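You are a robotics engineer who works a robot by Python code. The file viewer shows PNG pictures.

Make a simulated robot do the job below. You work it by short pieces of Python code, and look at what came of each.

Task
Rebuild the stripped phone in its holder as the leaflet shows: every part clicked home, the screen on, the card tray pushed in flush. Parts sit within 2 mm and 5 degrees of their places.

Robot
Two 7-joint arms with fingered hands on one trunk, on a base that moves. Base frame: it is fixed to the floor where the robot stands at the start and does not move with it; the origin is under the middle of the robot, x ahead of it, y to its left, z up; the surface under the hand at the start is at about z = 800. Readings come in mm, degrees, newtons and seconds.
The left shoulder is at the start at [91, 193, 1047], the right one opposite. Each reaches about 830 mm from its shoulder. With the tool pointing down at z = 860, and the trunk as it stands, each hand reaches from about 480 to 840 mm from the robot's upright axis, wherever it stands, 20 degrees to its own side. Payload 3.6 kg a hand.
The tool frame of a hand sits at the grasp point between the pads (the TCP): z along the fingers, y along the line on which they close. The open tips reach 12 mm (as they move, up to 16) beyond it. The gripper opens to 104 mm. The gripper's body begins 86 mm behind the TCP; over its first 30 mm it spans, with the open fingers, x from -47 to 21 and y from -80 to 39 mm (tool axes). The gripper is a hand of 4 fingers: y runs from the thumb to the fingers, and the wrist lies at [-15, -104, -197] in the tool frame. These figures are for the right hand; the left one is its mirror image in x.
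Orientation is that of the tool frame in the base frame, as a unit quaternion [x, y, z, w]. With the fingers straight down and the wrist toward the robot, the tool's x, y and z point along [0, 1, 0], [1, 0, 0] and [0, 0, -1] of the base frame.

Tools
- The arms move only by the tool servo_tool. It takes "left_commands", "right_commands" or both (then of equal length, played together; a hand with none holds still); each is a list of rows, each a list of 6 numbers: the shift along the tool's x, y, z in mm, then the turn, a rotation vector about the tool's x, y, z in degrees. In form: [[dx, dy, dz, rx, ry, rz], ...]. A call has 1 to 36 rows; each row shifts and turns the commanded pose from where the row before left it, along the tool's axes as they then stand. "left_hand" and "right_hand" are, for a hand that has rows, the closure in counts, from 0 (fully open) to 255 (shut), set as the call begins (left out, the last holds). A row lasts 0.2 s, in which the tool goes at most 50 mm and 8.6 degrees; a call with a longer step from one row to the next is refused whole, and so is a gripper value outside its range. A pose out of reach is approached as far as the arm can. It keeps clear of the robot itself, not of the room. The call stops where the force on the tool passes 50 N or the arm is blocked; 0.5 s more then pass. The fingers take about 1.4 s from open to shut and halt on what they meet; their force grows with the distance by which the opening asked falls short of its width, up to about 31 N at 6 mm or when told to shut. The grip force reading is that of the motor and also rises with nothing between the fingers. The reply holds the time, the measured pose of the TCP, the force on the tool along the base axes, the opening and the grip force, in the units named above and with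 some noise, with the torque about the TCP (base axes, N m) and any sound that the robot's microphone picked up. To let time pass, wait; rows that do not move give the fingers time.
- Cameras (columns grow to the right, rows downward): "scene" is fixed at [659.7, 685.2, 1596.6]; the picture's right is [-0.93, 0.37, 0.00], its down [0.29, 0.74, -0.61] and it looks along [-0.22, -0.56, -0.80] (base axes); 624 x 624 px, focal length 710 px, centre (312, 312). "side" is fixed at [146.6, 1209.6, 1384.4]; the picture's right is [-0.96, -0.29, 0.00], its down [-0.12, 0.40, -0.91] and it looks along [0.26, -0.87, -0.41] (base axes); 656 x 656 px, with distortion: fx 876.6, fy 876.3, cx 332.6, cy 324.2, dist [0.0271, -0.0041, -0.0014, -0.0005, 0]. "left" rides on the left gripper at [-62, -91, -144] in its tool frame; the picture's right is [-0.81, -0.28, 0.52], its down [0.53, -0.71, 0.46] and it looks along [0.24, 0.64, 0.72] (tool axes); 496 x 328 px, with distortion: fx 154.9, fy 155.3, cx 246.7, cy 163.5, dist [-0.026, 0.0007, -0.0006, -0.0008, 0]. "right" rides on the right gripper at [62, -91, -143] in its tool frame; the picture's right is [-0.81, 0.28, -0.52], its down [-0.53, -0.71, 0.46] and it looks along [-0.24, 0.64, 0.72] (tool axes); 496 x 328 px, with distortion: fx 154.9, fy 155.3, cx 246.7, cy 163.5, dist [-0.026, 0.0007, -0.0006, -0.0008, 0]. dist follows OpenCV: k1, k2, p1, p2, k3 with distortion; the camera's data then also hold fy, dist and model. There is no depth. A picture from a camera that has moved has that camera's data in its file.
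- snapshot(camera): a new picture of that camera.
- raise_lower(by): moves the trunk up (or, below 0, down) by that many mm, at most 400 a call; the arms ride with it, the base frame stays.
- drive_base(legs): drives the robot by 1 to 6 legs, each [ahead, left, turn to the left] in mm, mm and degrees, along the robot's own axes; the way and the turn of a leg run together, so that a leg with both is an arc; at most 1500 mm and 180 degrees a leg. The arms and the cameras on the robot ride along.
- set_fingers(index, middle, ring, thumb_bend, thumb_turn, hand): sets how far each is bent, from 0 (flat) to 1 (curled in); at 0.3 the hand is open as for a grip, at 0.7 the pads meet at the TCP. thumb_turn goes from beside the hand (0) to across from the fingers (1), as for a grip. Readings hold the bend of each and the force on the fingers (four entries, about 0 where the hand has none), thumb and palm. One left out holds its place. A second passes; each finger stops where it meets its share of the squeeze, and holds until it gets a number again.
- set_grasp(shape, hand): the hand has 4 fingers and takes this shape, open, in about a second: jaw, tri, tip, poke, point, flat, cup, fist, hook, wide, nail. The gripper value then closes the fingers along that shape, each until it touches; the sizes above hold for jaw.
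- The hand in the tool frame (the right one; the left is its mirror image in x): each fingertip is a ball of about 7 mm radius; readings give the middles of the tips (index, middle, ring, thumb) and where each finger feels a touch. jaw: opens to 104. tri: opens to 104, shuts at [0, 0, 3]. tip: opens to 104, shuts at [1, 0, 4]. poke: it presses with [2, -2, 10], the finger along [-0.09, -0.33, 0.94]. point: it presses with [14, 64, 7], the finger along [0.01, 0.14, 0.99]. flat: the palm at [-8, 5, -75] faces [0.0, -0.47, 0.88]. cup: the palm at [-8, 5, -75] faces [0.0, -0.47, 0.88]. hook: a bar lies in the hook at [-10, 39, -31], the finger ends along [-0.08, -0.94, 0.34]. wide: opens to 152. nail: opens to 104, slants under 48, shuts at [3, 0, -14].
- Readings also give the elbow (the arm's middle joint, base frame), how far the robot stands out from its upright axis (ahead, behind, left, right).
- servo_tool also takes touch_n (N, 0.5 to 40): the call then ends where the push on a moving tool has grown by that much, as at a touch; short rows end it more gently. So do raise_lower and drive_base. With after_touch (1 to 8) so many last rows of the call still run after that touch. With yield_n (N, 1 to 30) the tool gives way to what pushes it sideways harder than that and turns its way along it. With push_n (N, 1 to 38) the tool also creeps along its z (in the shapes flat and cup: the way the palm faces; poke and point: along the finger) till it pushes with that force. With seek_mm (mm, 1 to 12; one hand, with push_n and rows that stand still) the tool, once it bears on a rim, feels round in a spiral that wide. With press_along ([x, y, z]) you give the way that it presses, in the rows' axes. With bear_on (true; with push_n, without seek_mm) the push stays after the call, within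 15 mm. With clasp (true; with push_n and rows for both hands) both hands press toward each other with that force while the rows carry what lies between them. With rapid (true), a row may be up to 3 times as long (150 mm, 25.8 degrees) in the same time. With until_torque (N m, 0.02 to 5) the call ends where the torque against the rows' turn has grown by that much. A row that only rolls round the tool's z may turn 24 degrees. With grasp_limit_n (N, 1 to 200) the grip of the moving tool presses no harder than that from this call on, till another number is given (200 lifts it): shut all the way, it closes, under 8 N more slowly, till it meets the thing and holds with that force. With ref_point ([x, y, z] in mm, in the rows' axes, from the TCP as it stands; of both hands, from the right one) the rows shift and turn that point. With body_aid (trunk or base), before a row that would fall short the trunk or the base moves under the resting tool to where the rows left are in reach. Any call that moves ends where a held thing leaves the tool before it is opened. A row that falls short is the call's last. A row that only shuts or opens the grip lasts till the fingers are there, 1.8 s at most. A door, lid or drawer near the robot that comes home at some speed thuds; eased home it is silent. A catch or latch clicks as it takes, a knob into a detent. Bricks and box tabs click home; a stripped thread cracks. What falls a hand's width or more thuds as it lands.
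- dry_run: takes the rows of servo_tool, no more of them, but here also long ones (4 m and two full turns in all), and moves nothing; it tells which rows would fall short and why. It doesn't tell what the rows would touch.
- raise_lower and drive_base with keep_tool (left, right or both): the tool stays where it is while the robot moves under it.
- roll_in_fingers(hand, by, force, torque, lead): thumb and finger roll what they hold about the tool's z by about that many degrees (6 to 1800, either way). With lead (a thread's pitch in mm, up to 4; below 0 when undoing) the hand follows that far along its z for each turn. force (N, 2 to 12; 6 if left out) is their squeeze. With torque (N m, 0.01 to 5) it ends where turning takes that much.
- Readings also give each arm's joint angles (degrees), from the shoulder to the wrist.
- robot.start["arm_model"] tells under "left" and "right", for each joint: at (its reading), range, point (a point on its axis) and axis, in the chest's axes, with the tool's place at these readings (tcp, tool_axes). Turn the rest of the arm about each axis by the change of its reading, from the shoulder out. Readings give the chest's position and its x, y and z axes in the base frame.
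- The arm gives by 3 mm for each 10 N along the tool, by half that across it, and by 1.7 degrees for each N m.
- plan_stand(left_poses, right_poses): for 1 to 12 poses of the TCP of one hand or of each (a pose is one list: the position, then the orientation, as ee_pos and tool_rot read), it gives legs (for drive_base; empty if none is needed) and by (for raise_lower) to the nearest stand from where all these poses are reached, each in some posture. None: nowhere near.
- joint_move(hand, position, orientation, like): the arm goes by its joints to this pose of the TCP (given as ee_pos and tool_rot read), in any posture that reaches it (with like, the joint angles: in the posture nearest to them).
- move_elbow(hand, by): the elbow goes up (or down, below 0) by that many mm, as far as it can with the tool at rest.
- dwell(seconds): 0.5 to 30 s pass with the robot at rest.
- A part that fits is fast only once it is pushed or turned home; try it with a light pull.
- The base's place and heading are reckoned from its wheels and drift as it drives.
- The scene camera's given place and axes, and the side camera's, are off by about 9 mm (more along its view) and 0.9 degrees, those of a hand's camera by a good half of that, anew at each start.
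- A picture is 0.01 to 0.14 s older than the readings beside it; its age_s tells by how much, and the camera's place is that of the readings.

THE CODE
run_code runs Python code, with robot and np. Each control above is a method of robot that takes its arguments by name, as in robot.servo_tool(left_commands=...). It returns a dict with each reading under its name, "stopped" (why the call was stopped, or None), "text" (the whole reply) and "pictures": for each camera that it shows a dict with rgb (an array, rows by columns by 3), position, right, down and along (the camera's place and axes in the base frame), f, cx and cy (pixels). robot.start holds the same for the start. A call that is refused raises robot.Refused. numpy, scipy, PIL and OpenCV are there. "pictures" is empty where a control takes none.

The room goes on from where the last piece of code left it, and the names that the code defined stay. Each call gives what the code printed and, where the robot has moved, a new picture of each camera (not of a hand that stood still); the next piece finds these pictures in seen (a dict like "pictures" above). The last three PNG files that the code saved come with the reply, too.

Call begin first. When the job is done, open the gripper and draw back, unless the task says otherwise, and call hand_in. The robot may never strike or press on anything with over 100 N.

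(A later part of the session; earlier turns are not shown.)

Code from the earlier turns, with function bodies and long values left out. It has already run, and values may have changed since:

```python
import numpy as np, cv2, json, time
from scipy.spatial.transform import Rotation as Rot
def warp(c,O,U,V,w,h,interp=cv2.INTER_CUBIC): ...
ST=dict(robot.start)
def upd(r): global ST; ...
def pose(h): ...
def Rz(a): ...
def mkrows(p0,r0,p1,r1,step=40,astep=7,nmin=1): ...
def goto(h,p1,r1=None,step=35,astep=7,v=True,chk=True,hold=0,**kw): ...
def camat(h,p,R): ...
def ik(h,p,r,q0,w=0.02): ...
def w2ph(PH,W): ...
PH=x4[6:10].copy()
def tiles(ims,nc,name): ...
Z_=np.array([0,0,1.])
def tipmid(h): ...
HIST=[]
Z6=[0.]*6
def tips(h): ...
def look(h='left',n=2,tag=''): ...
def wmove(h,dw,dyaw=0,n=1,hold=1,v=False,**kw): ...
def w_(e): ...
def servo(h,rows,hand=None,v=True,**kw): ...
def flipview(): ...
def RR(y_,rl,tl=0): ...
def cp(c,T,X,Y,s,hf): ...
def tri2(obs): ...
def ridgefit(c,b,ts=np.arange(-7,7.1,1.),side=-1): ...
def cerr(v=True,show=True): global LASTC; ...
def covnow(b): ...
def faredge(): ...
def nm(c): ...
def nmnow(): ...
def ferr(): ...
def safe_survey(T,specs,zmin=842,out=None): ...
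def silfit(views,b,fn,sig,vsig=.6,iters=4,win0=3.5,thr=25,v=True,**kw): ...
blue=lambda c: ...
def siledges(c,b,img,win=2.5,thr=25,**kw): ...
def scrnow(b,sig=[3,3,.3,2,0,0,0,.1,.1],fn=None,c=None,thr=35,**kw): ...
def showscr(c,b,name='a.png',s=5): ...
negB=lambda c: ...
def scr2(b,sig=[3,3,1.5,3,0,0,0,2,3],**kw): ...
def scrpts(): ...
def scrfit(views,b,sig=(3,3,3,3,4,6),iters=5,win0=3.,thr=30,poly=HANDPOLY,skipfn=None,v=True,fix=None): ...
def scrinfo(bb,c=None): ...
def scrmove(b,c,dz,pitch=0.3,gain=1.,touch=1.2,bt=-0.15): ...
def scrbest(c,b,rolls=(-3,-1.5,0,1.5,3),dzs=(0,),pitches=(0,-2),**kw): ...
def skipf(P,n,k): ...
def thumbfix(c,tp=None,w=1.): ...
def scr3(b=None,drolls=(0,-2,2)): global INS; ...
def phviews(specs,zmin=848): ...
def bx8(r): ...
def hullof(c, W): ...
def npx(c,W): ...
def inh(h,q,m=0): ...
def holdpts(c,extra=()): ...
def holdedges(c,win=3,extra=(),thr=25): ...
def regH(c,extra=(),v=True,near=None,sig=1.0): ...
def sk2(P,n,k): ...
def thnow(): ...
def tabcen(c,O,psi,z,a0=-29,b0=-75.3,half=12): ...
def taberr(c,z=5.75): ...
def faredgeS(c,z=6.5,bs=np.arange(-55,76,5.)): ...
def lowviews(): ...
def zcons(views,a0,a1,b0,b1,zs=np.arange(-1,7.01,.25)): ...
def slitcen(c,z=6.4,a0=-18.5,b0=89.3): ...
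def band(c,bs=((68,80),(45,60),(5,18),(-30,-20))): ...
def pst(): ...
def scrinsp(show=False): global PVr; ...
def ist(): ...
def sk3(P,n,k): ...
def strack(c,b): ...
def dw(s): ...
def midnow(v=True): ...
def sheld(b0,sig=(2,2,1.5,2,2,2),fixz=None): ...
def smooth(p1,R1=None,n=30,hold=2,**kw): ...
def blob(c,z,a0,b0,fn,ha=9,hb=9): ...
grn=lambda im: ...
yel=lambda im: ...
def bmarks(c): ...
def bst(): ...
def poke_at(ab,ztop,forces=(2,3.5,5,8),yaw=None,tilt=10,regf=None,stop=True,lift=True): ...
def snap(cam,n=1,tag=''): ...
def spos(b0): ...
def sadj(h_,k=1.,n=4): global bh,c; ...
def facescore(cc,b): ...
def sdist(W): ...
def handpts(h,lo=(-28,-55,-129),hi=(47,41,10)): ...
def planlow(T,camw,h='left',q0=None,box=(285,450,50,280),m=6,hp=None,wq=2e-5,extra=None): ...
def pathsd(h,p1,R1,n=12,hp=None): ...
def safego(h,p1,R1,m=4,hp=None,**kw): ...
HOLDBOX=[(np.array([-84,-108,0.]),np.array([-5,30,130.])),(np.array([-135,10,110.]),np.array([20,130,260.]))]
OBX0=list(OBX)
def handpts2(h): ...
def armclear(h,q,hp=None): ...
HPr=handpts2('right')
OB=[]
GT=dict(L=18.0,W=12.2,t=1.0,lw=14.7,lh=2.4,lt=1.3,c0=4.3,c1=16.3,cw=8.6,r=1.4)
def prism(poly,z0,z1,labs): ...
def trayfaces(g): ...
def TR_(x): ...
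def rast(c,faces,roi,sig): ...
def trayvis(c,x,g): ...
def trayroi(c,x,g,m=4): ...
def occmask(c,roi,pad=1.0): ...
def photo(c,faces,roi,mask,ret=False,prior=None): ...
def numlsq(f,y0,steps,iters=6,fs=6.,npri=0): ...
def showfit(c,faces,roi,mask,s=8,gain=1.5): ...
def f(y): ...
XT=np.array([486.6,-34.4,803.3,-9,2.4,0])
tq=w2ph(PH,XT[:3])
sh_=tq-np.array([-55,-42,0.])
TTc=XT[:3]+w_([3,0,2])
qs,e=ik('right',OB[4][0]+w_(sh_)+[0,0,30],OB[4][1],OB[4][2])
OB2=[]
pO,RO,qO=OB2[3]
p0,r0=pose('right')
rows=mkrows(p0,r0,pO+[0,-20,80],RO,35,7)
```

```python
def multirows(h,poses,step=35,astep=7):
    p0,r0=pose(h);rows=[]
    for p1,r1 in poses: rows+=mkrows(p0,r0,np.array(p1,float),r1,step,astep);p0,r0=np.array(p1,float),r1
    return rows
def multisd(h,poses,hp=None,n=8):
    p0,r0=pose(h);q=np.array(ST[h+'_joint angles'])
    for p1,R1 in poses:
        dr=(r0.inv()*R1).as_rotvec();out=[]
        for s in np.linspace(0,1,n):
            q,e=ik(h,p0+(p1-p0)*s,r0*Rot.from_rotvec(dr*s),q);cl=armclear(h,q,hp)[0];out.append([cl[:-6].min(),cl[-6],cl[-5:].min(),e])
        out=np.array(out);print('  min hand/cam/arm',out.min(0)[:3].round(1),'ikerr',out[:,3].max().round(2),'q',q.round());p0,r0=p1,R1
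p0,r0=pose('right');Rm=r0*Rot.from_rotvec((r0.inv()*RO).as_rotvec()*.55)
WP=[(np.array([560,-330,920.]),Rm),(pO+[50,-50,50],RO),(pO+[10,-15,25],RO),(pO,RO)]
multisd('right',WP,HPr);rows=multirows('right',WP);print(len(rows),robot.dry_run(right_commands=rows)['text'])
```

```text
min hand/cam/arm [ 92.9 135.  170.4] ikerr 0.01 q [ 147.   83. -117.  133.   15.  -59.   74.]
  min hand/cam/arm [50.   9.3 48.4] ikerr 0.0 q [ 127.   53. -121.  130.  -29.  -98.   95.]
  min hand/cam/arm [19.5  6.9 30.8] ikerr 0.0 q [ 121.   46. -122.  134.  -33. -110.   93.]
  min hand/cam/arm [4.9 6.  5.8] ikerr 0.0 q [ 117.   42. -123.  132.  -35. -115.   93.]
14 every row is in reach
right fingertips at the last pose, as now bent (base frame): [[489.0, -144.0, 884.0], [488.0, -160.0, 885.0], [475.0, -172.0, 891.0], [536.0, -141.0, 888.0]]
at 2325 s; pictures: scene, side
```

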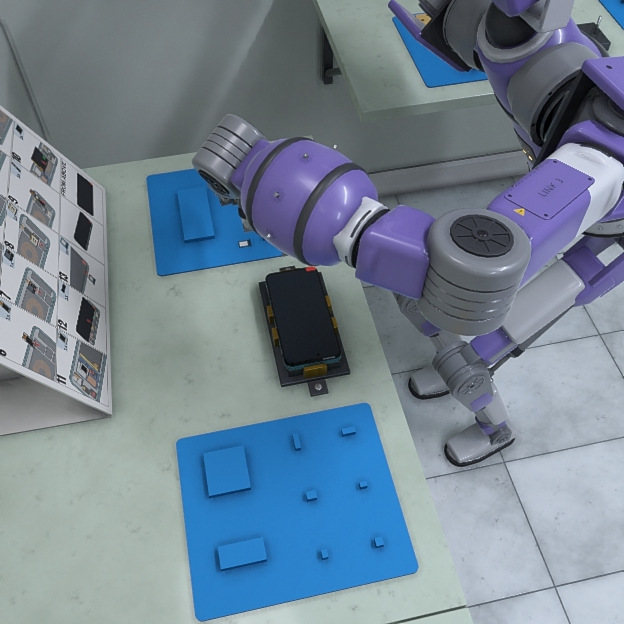

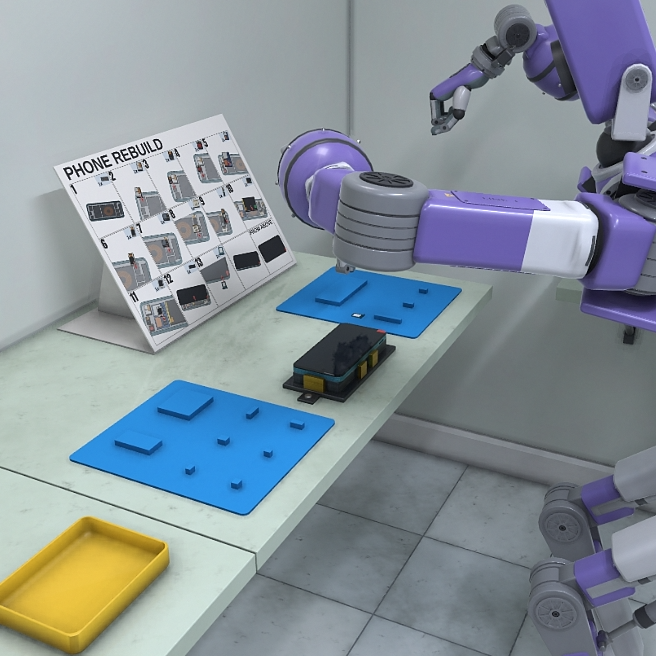

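```python
goto('right',*WP[0],v=False);goto('right',*WP[1],step=25,v=False,hold=1)
r=goto('right',*WP[2],step=12,v=True,hold=2)
q=np.array(ST['right_joint angles']);cl=armclear('right',q,HPr)[0];print(q,cl[:-6].min(),cl[-6:],ST['chest position'],pose('left')[0])
```

```text
t=2330.0 pos=[546.4, -185.0, 894.8] F=[0.9, -0.5, 0.6] w=95.9 gf=0.2 meanF=[-0.24, 0.24, -0.17]
[ 114.4   48.6 -114.6  133.9  -36.  -107.1   88. ] 18.89153108208648 [ 26.2   31.35  90.14 167.2   45.74 129.6 ] [75.9, 0.6, 1056.2] [495.8  -7.6 888.8]
at 2330 s; pictures: scene, right, side
```

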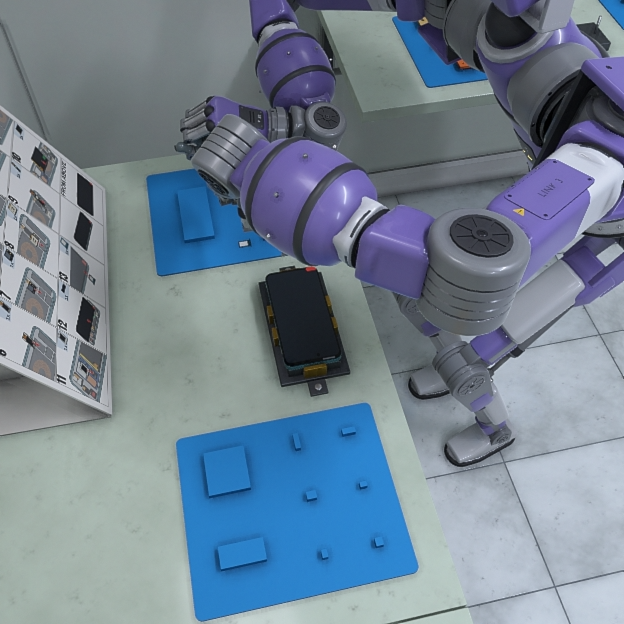

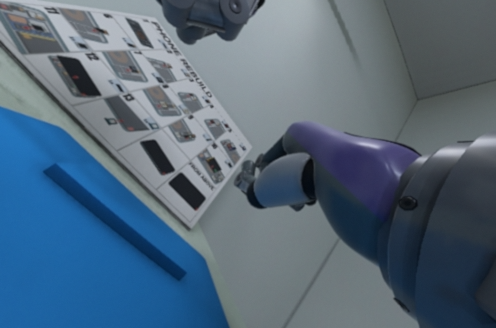

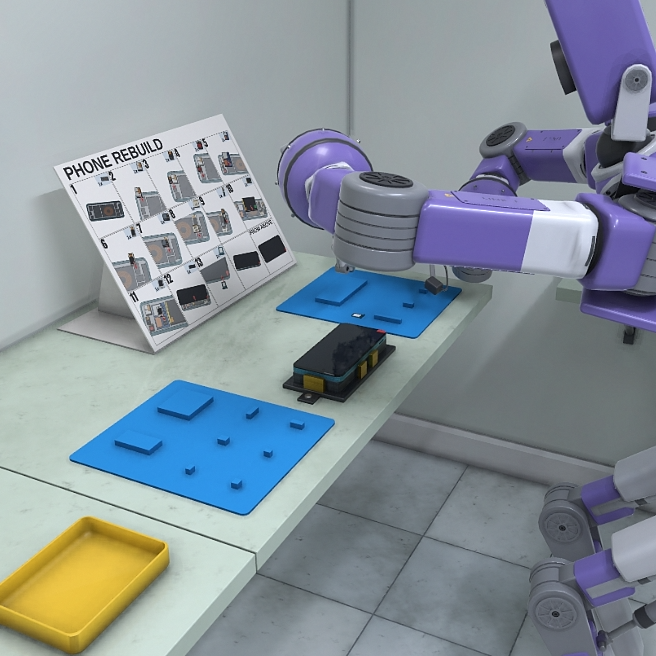

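```python
r=goto('right',pO+[0,0,2],RO,step=6,hold=2,touch_n=4)
m=tipmid('left');Rg=RR(-99,0,-1.3);lipc=XT[:3]+TR_(XT).apply([.7,0,0])
pg=np.r_[lipc[:2],802]-Rg.apply([m[0],m[1],-7])
print(pg);r=goto('left',pg+[0,0,16],Rg,step=20,hold=2)
cL=look('left',4);cR=look('right',4)
def zoom(c,W,half=40,s=8,gain=1.3,rot=True):
    # upright virtual view toward W, half = half width in mm at the target
    W=np.array(W,float);v=W-c['position'];v/=np.linalg.norm(v);r_=np.cross(v,Z_);r_/=np.linalg.norm(r_);d_=np.cross(v,r_)
    hw,hh=(half,half*.6) if np.isscalar(half) else half
    return np.clip(warp(c,W-r_*hw-d_*hh,r_/s,d_/s,int(2*hw*s),int(2*hh*s))*float(gain),0,255).astype(np.uint8)
tiles([zoom(cR,XT[:3]+[0,0,10],40,11),zoom(cL,XT[:3]+[0,0,5],40,11)],2,'a.png')
```

```text
t=2331.8 pos=[537.3, -169.1, 869.4] F=[-0.2, 0.3, 0.3] w=95.9 gf=0.0 meanF=[-0.1, 0.16, 0.18]
[489.37 -35.15 795.01]
t=2333.3 pos=[490.8, -37.2, 811.7] F=[0.3, -0.5, -0.2] w=19.0 gf=0.1 meanF=[0.08, -0.42, -0.5]
at 2333 s; pictures: scene, right, left, side, a.png
```

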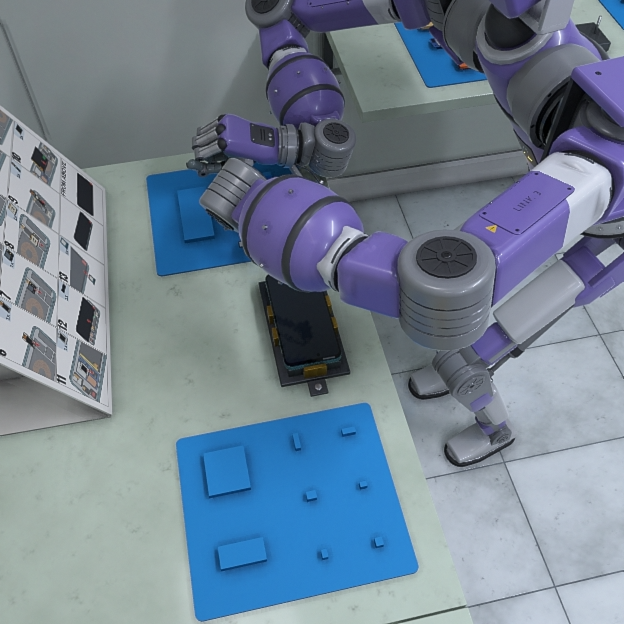

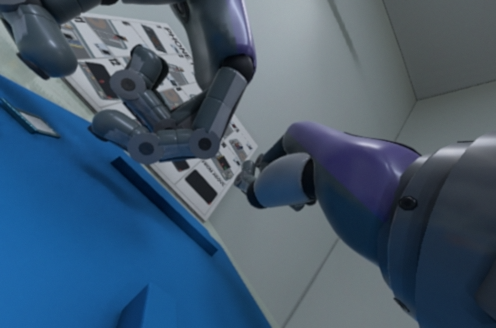

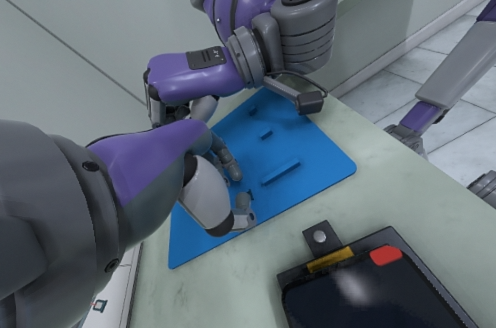

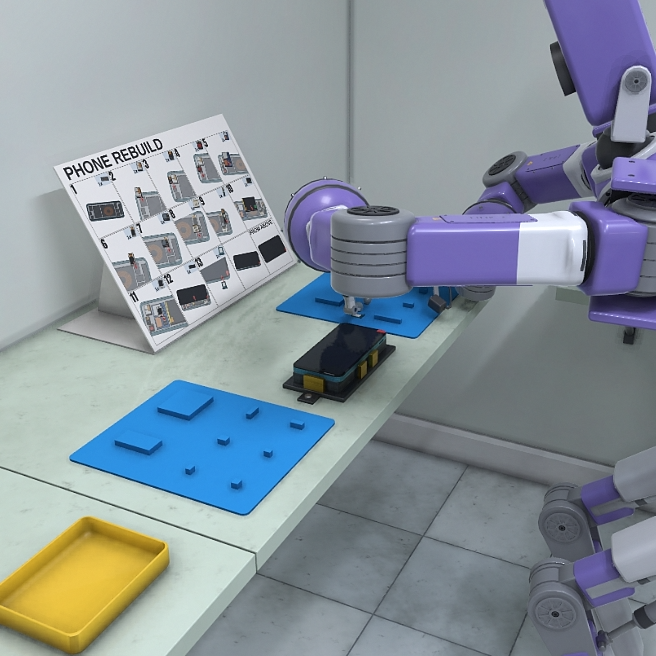

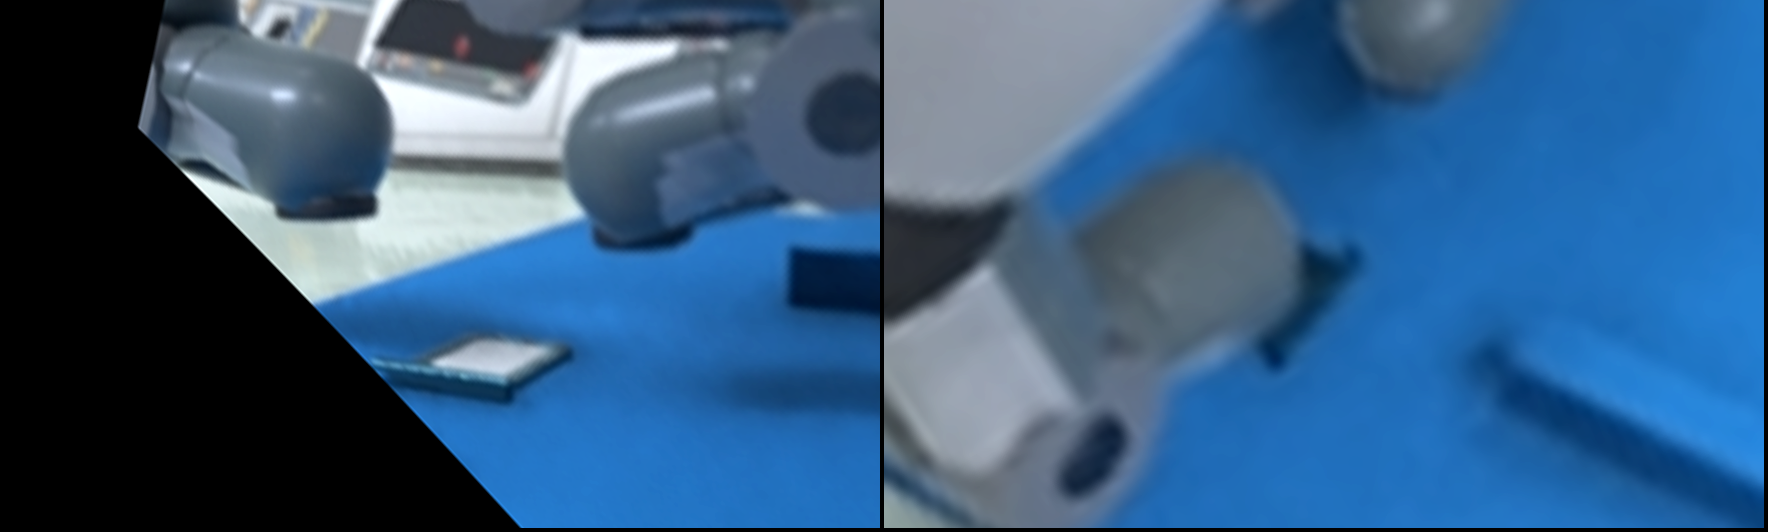

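```python
def camturn(h,rv,dw=(0,0,0),**kw):
    p,R=pose(h);cp=camat(h,p,R.as_matrix())['position'];D=Rot.from_rotvec(np.radians(rv))
    p1,R1=cp+D.apply(p-cp)+np.array(dw),D*R;pathsd(h,p1,R1,n=3,hp=HPr)
    return goto(h,p1,R1,step=6,astep=2,hold=2,**kw)
r=camturn('right',[0,0,8],w_([-8,-2,0]),touch_n=4)
cL=look('left',4);cR=look('right',4);print(ST['right_joint angles'],pose('left')[0],ST['chest position'])
tiles([zoom(cR,XT[:3]+[0,0,10],40,11),zoom(cL,XT[:3]+[0,0,5],40,11)],2,'a.png')
```

```text
path min hand/cam/arm [-6.2  6.8  7.3] ikerr 0.0 q [ 102.   49. -106.  133.  -45.  -97.   85.]
t=2334.9 pos=[542.1, -149.1, 868.6] F=[-0.1, -0.9, 0.4] w=95.9 gf=0.0 meanF=[0.04, 0.39, -0.45]
[99.7, 49.5, -103.8, 132.6, -46.1, -96.2, 83.9] [491. -37. 812.] [74.8, 0.1, 1054.9]
at 2335 s; pictures: scene, right, side, a.png
```

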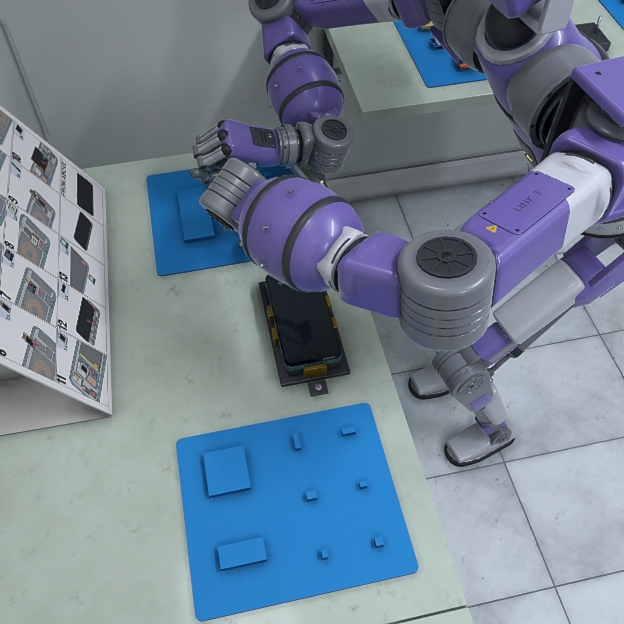

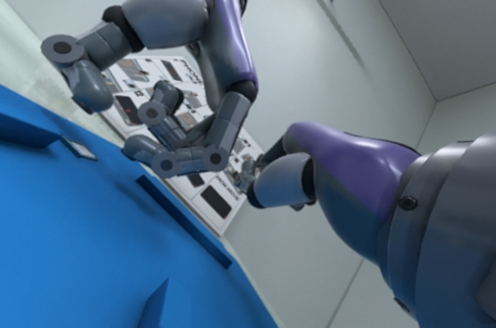

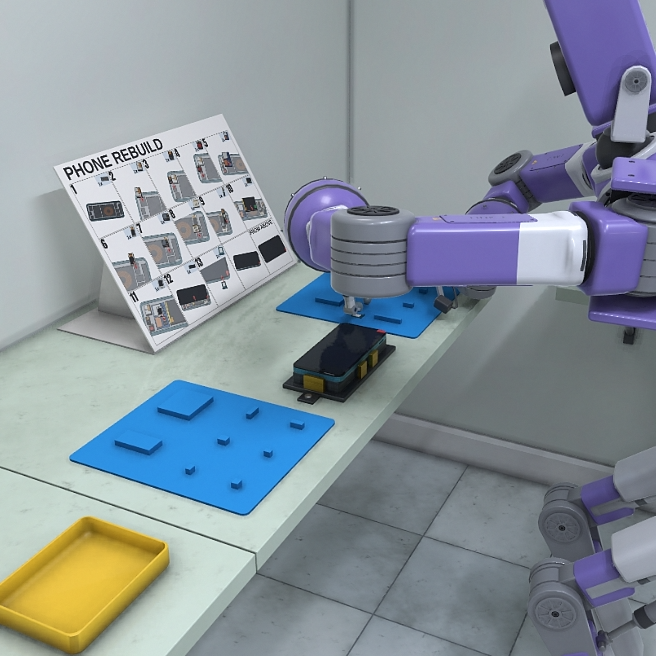

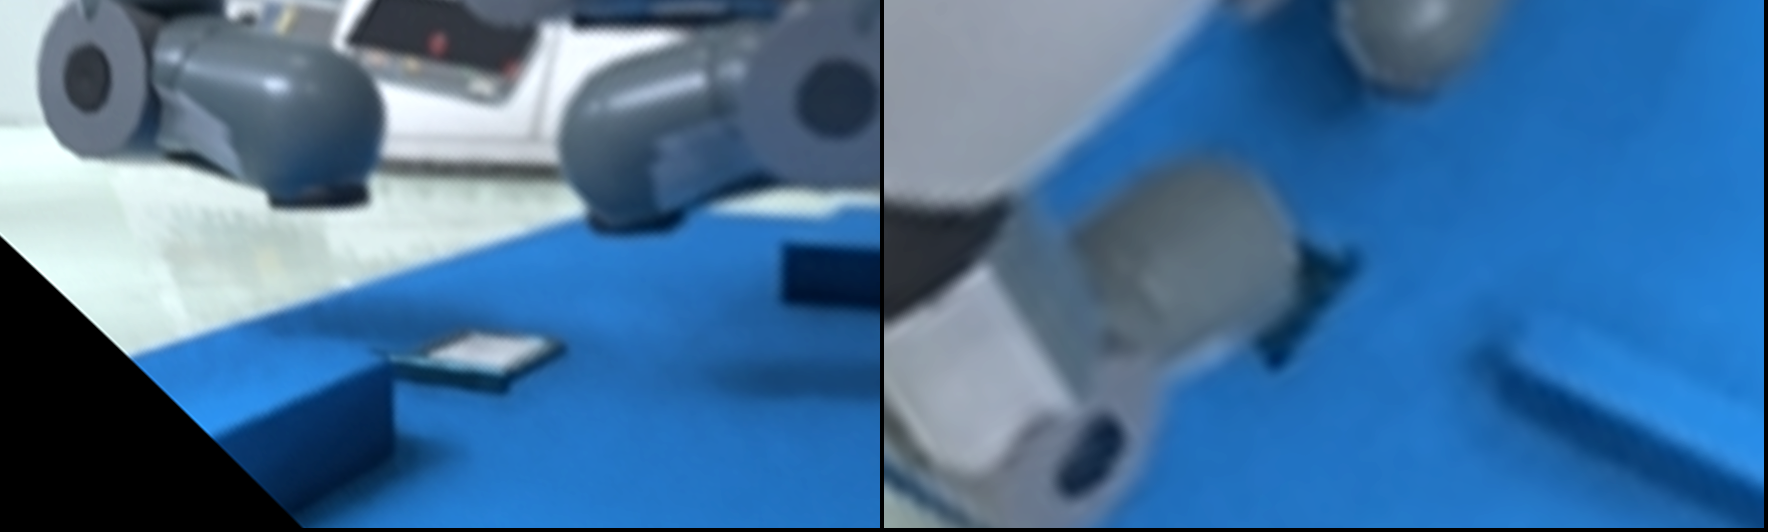

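```python
r=camturn('right',[0,0,0],w_([12,-7,7]),touch_n=4)
def trayfit(views,x,free,sig=None,steps=None,g=None,pad=1.0,m=4,show=None,iters=8):
    g=g or GT;free=list(free);sig=np.array(sig if sig is not None else [3,3,3,6,6,6.])[free];x=np.array(x,float)
    for rep in range(2):
        RO_=[trayroi(c,x,g,m) for c in views];MK=[occmask(c,r_,pad) for c,r_ in zip(views,RO_)]
        if rep==0: x00=x.copy();y=np.zeros(len(free))
        def mk(y): xx=x00.copy();xx[free]+=y;return xx
        f=lambda y:np.concatenate([photo(c,trayvis(c,mk(y),g),r_,k) for c,r_,k in zip(views,RO_,MK)]+[y/sig*15])
        y,r,H=numlsq(f,y,np.array([.25,.25,.25,1.2,1.2,1.5])[free]*(1 if rep==0 else .6),iters,npri=len(free));x=mk(y)
    if show: tiles([showfit(c,trayvis(c,x,g),r_,k,int(min(20,800/r_[2]))) for c,r_,k in zip(views,RO_,MK)],1,show)
    return x
def ballsW(h='left',c=None):
    p,R=pose(h);t=np.array(ST[h+'_fingertips']);return (p if c is None else c['tcp'])+R.apply(t[[0,3]])
cL=look('left',4);cR=look('right',4)
xL=trayfit([cL],XT,(0,1),pad=1.2,show='b.png');print('own cam',xL,'balls in tray frame',TR_(np.r_[xL[:4],0,0]).inv().apply(ballsW('left',cL)-xL[:3]))
xR=trayfit([cR],XT,(0,1,2),show='c.png');print('right cam',xR)
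tiles([zoom(cR,XT[:3]+[0,0,10],40,11),zoom(cL,XT[:3]+[0,0,5],40,11)],2,'a.png')
```

```text
path min hand/cam/arm [-5.5  9.3  5.7] ikerr 0.0 q [ 101.   51. -103.  132.  -44.  -94.   85.]
t=2336.1 pos=[552.3, -156.6, 876.6] F=[-0.2, -1.0, -0.1] w=95.9 gf=0.0 meanF=[0.19, 0.21, -0.12]
own cam [486.66 -32.39 803.3   -9.     2.4    0.  ] balls in tray frame [[  2.18 -21.    22.68]
 [  2.99  13.71  22.72]]
right cam [483.91 -35.41 804.09  -9.     2.4    0.  ]
at 2336 s; pictures: scene, right, side, b.png, c.png, a.png
```

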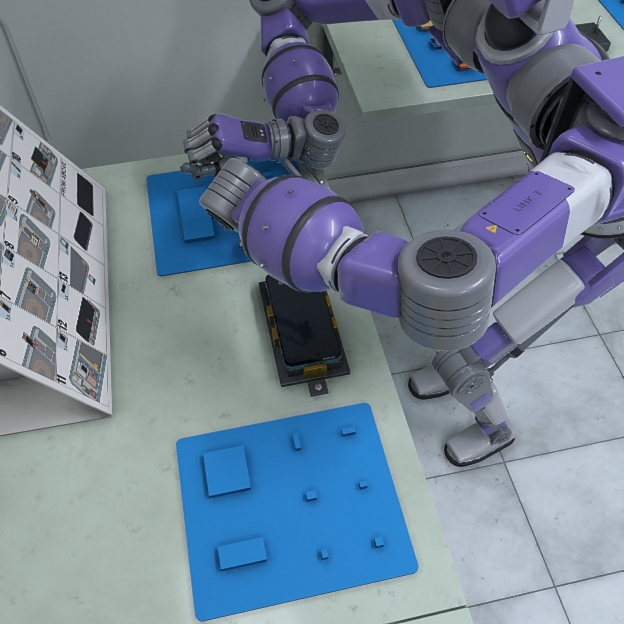

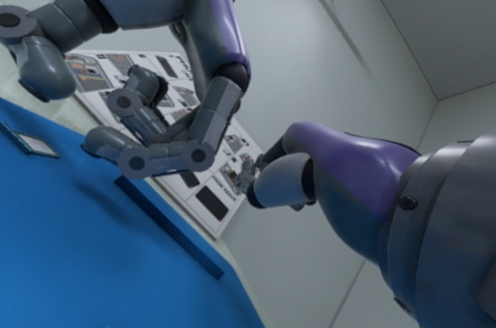

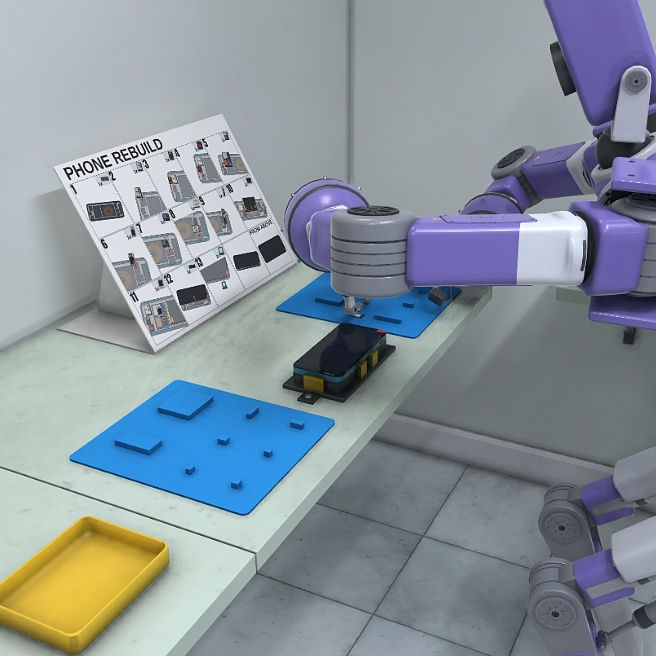

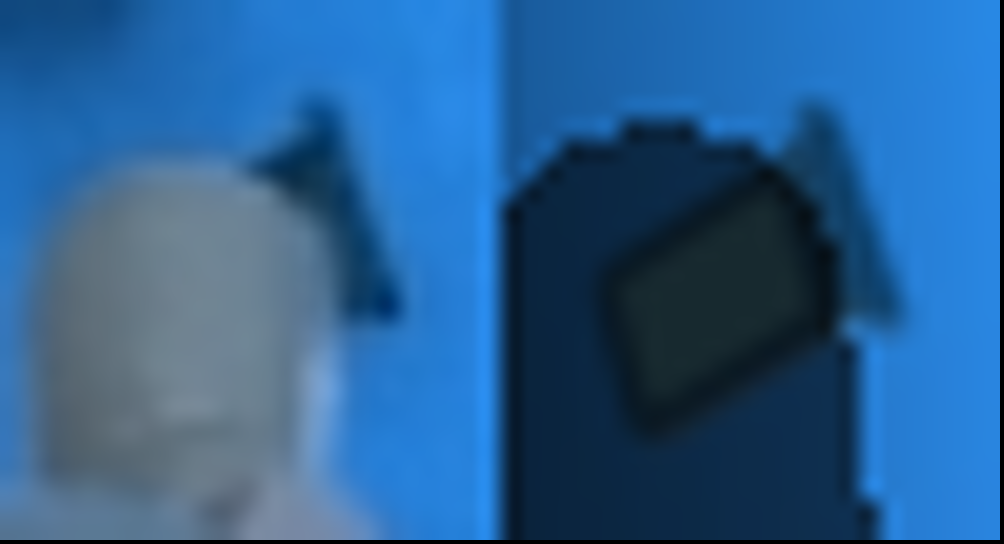

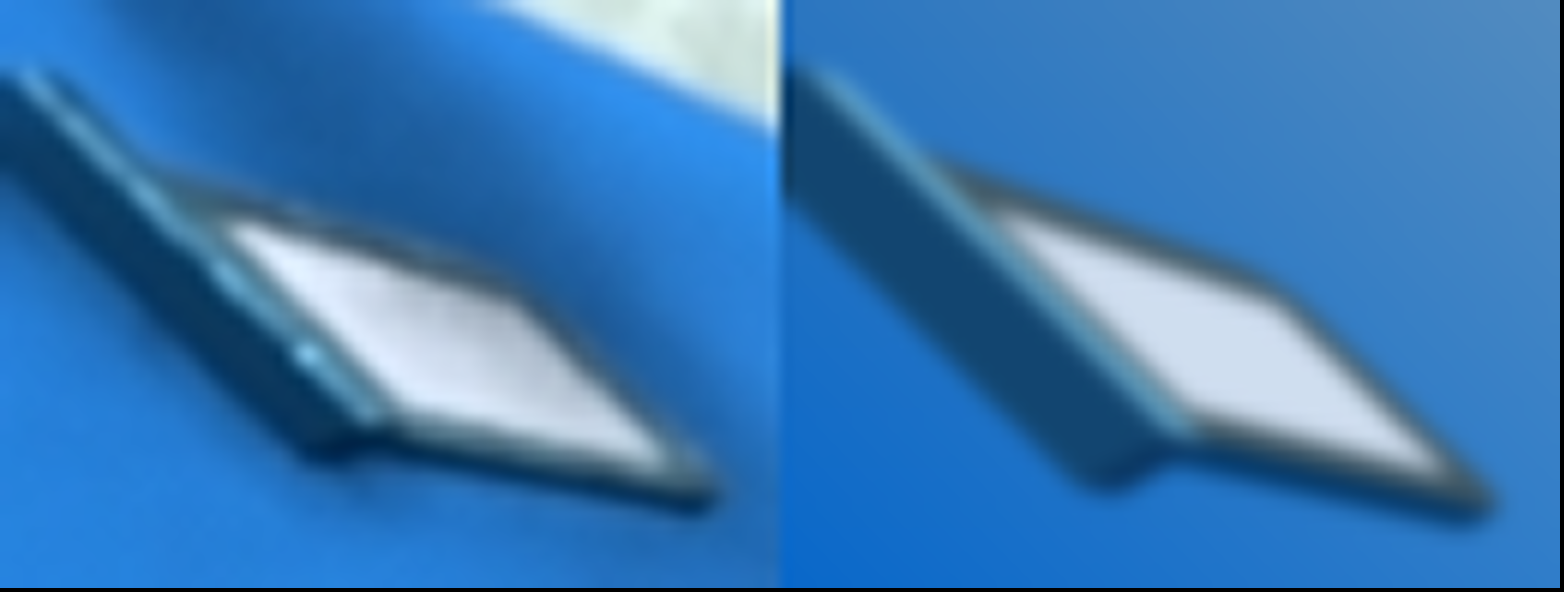

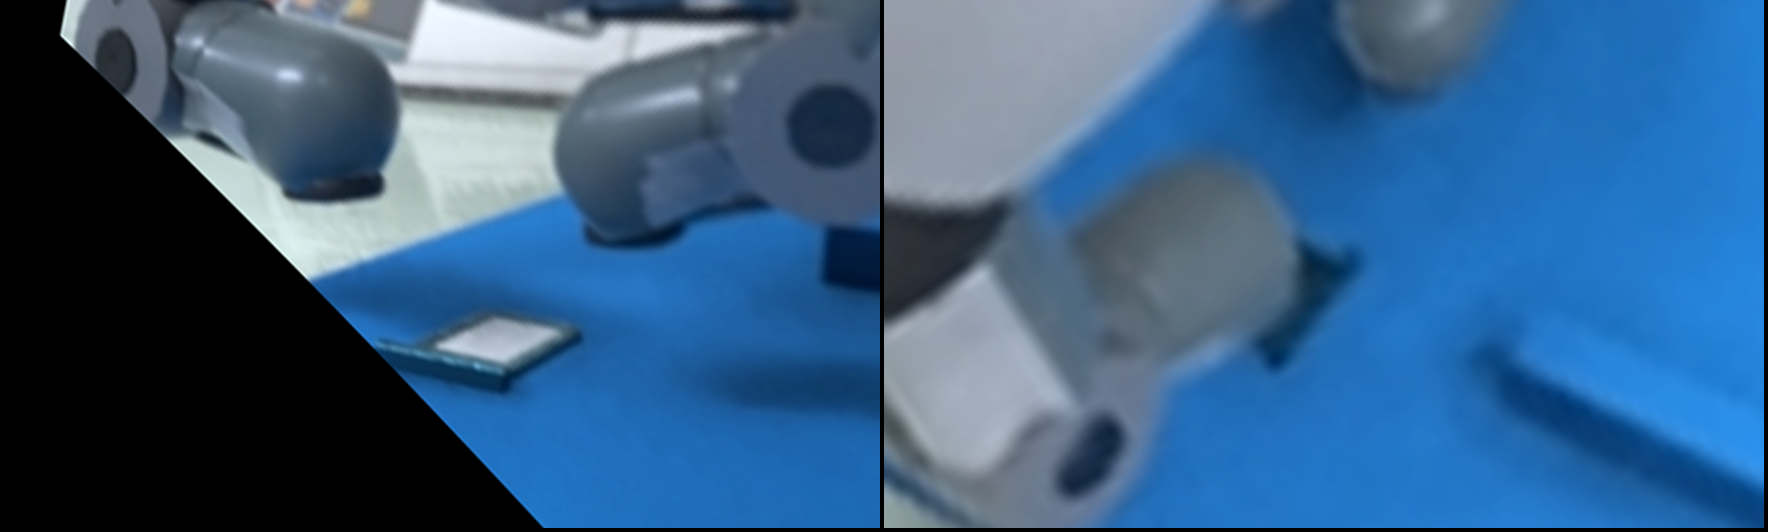

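```python
r=camturn('right',[0,0,5.5],w_([-2,-5,0]),touch_n=4)
r=wmove('left',w_([-1.9,3.6,-9]),n=3,hold=2)
cL=look('left',4);cR=look('right',4)
xL=trayfit([cL],xL,(0,1),pad=.8,show='b.png');print('own cam',xL,'balls in tray frame',TR_(np.r_[xL[:4],0,0]).inv().apply(ballsW('left',cL)-xL[:3]),pose('left')[0],tips('left'))
xR=trayfit([cR],xR,(0,1,2));print('right cam',xR)
tiles([zoom(cR,XT[:3]+[0,0,6],30,15),zoom(cL,XT[:3]+[0,0,5],30,15)],2,'a.png')
```

```text
path min hand/cam/arm [-2.9 10.8 13.7] ikerr 0.0 q [ 102.   53. -103.  132.  -45.  -87.   87.]
t=2337.3 pos=[556.0, -146.4, 877.5] F=[0.6, 0.1, -1.0] w=95.9 gf=0.0 meanF=[-0.3, 0.17, 0.03]
own cam [485.89 -33.52 803.3   -9.     2.4    0.  ] balls in tray frame [[ -0.84 -17.2   13.26]
 [ -0.04  17.51  13.29]] [487.8 -33.9 802.1] idx [ -2.5  17.2 -14.1] th [ -1.8 -17.5 -15.1] ff [0.0, 0.0, 0.0, 0.0, 0.0, 0.0]
right cam [482.77 -35.47 804.82  -9.     2.4    0.  ]
at 2338 s; pictures: scene, right, left, side, b.png, a.png
```

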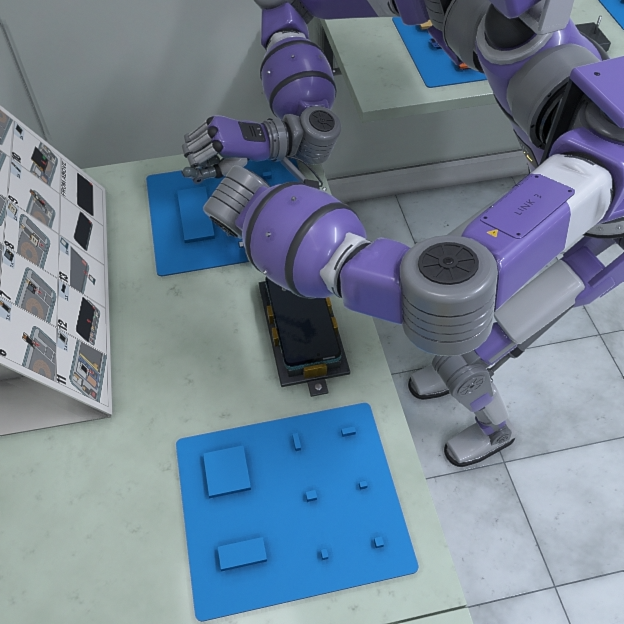

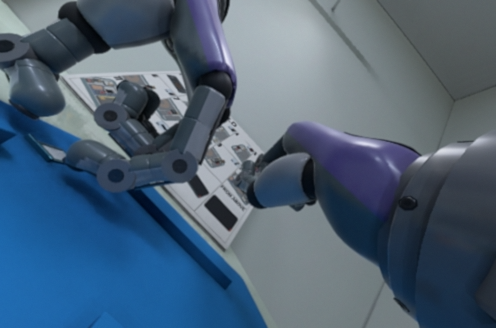

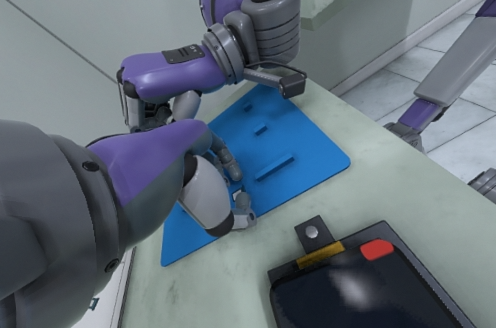

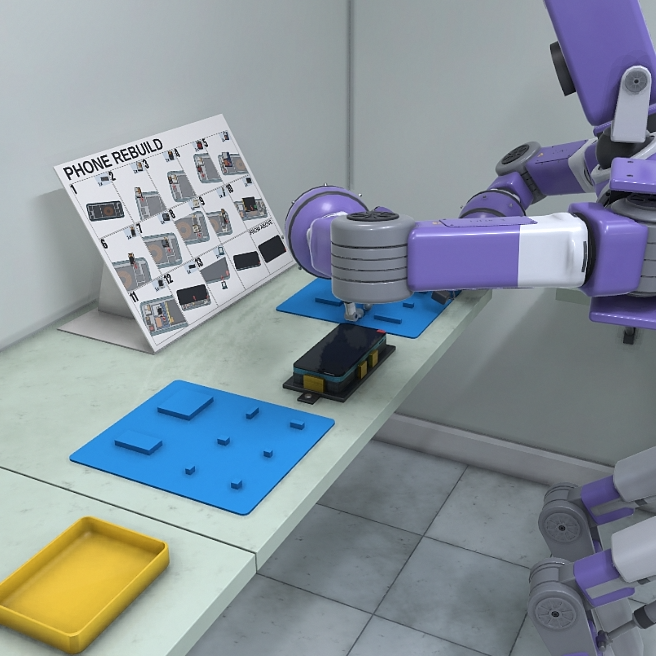

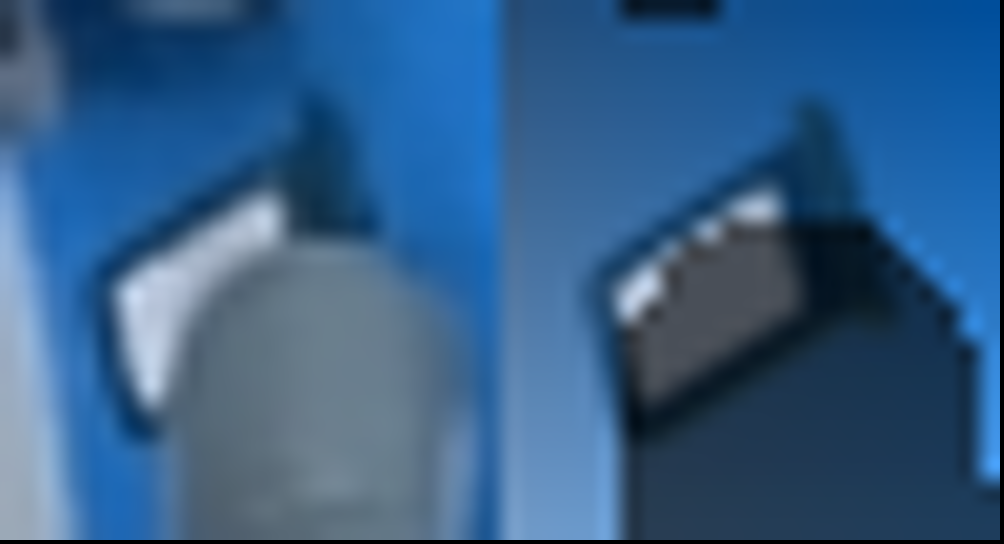

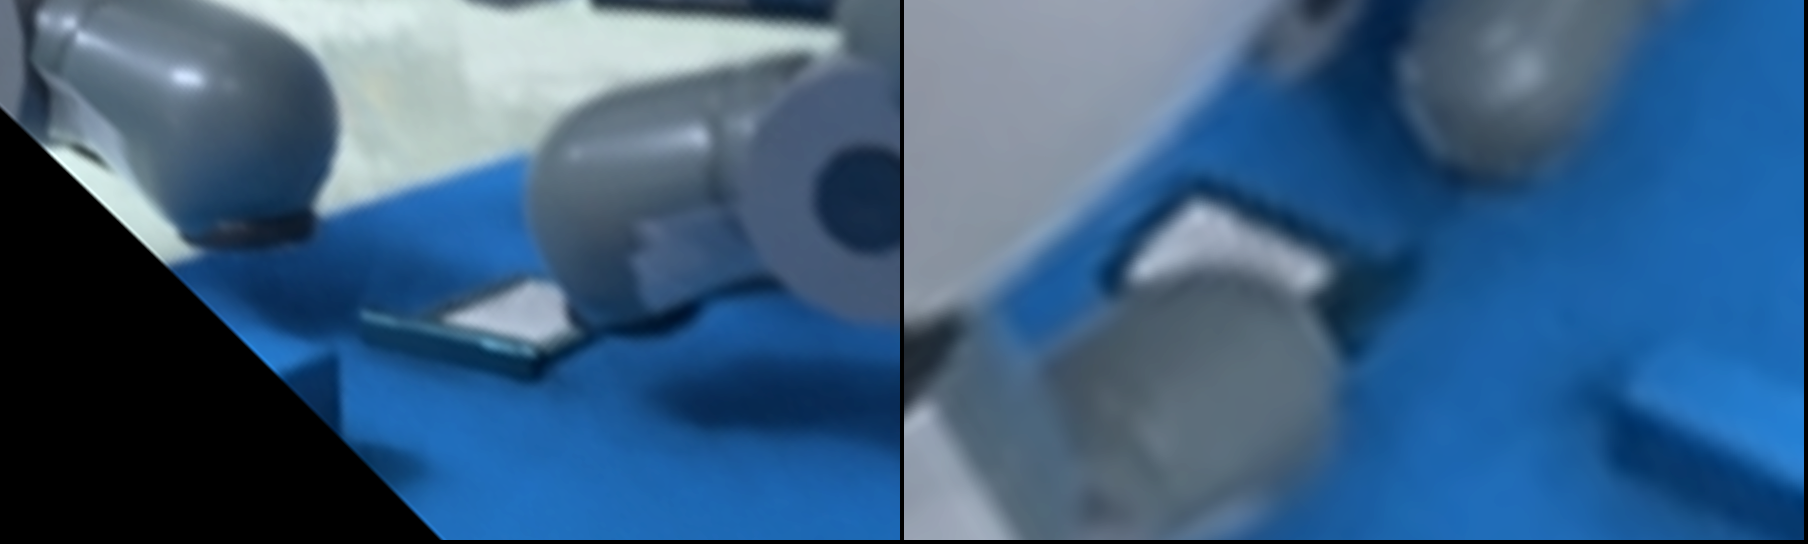

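```python
r=wmove('left',w_([1.0,0,-3.5]),n=2,hold=1);r=wmove('left',np.array([0,0,-2.]),n=2,hold=0)
r=servo('left',[Z6]*7,push_n=3);print(tips('left'),r.get('left_touch'))
cL=look('left',4);cR=look('right',4)
for i in range(len(cL['occ'])): cL['occ'][i]=(cL['occ'][i][0],7.0)
xL=trayfit([cL],xL,(0,1),pad=.6,show='b.png');print('own cam',xL,'balls in tray frame',TR_(np.r_[xL[:4],0,0]).inv().apply(ballsW('left',cL)-xL[:3]),pose('left')[0],tips('left'))
tiles([zoom(cR,XT[:3]+[0,0,4],30,15),zoom(cL,XT[:3]+[0,0,5],30,15)],2,'a.png')
```

```text
t=2341.3 pos=[489.1, -34.4, 795.2] F=[0.7, 0.1, 3.5] w=17.7 gf=0.0 meanF=[-0.24, 0.49, 2.95] | left_touch: [[-5.5, 11.8, -5.7], None, None, [-1.4, -16.8, -7.7]]
idx [ -3.3  16.7 -13.1] th [ -1.8 -17.5 -15.1] ff [1.3, 0.1, 0.0, 0.0, 1.7, 0.1] [[-5.5, 11.8, -5.7], None, None, [-1.4, -16.8, -7.7]]
own cam [485.84 -32.89 803.3   -9.     2.4    0.  ] balls in tray frame [[ -0.25 -17.4    5.39]
 [  1.35  16.83   6.44]] [489.1 -34.4 795.2] idx [ -3.3  16.7 -13.1] th [ -1.8 -17.5 -15.1] ff [1.3, 0.1, 0.0, 0.0, 1.7, 0.1]
at 2341 s; pictures: scene, left, side, b.png, a.png
```

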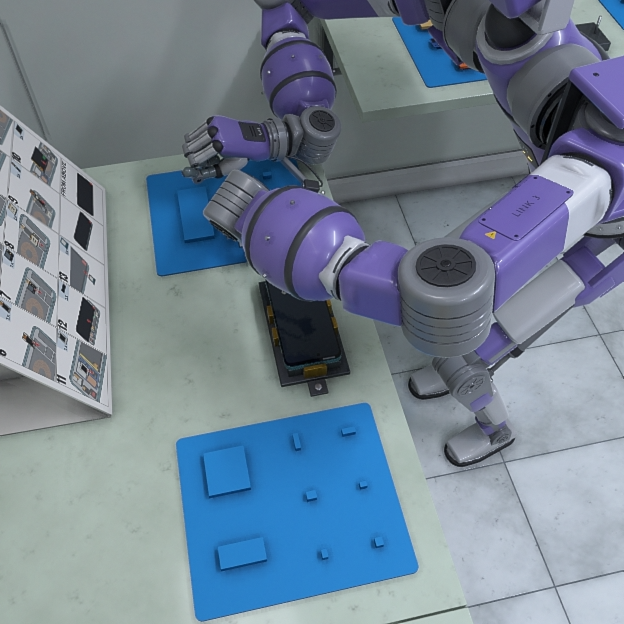

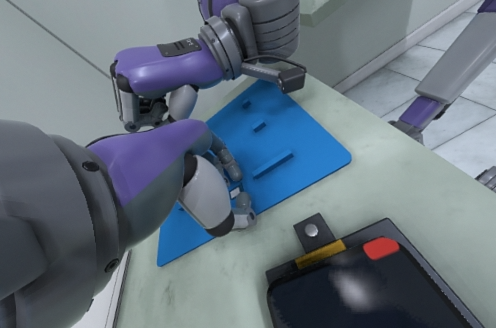

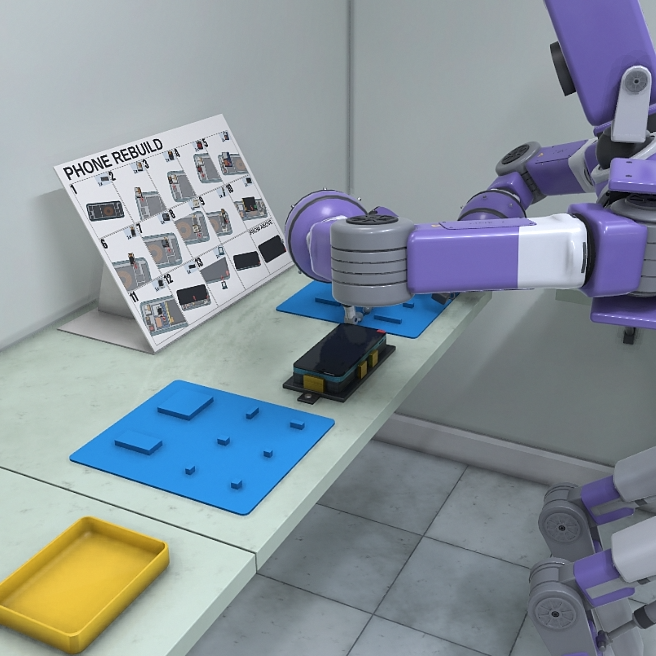

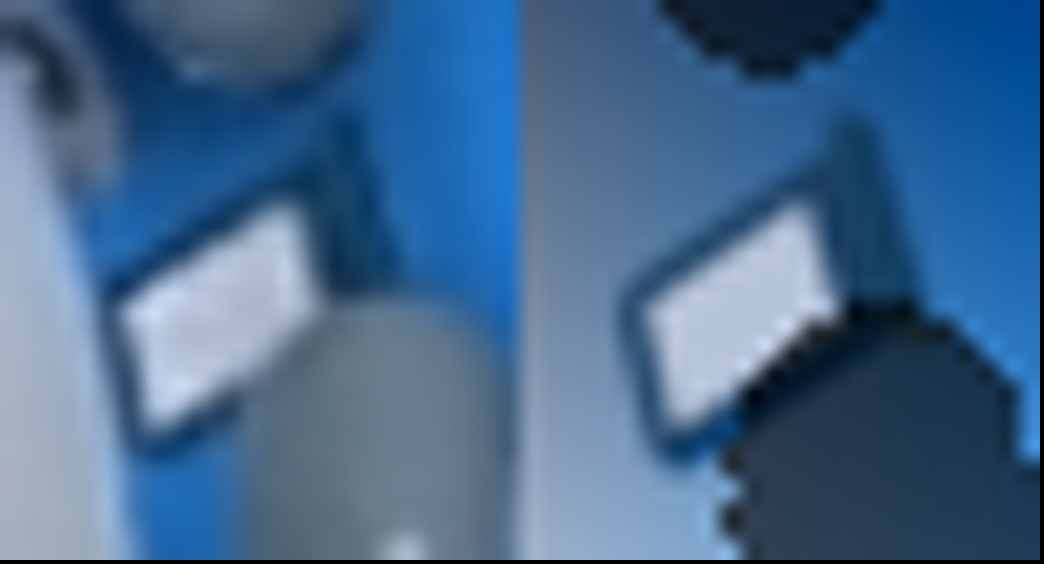

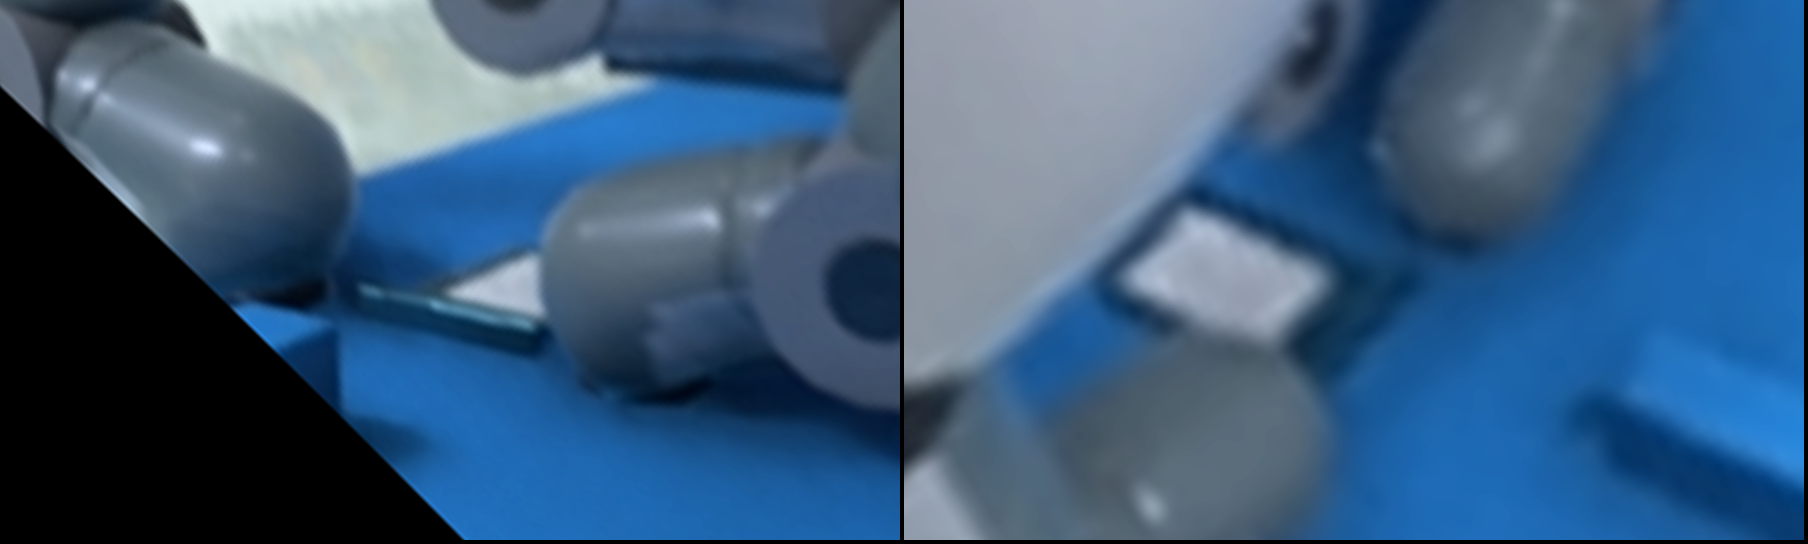

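```python
k0=len(HIST)
r=servo('left',[Z6]*6,hand=255,push_n=3,grasp_limit_n=5);print(tips('left'),r.get('left_touch'))
def lookL(n=4):
    c=look('left',n);c['occ']=[(a,7.0) for a,r in c['occ']];return c
cL=lookL();cR=look('right',4)
xL=trayfit([cL],xL,(0,1,3,4),pad=.6,show='b.png');print('own cam',xL,'balls in tray frame',TR_(np.r_[xL[:4],0,0]).inv().apply(ballsW('left',cL)-xL[:3]),pose('left')[0],tips('left'))
tiles([zoom(cR,XT[:3]+[0,0,4],30,15),zoom(cL,XT[:3]+[0,0,5],30,15)],2,'a.png')
```

```text
t=2342.9 pos=[489.3, -34.6, 795.0] F=[1.1, -1.1, 3.6] w=10.0 gf=5.2 meanF=[0.27, -0.6, 3.12] | left_touch: [[-2.8, 7.5, -8.3], None, None, [-1.5, -9.1, -7.9]]
idx [ -3.8  11.2 -13. ] th [ -3.  -14.6 -15.1] ff [5.7, 0.0, 0.0, 0.0, 4.8, 0.0] [[-2.8, 7.5, -8.3], None, None, [-1.5, -9.1, -7.9]]
own cam [486.   -31.65 803.3  -12.2    2.45   0.  ] balls in tray frame [[  0.16 -13.43   4.96]
 [ -0.4   12.43   6.29]] [489.3 -34.6 795. ] idx [ -3.8  11.2 -13. ] th [ -3.  -14.6 -15.1] ff [5.7, 0.0, 0.0, 0.0, 4.8, 0.0]
at 2343 s; pictures: scene, left, side, b.png, a.png
```

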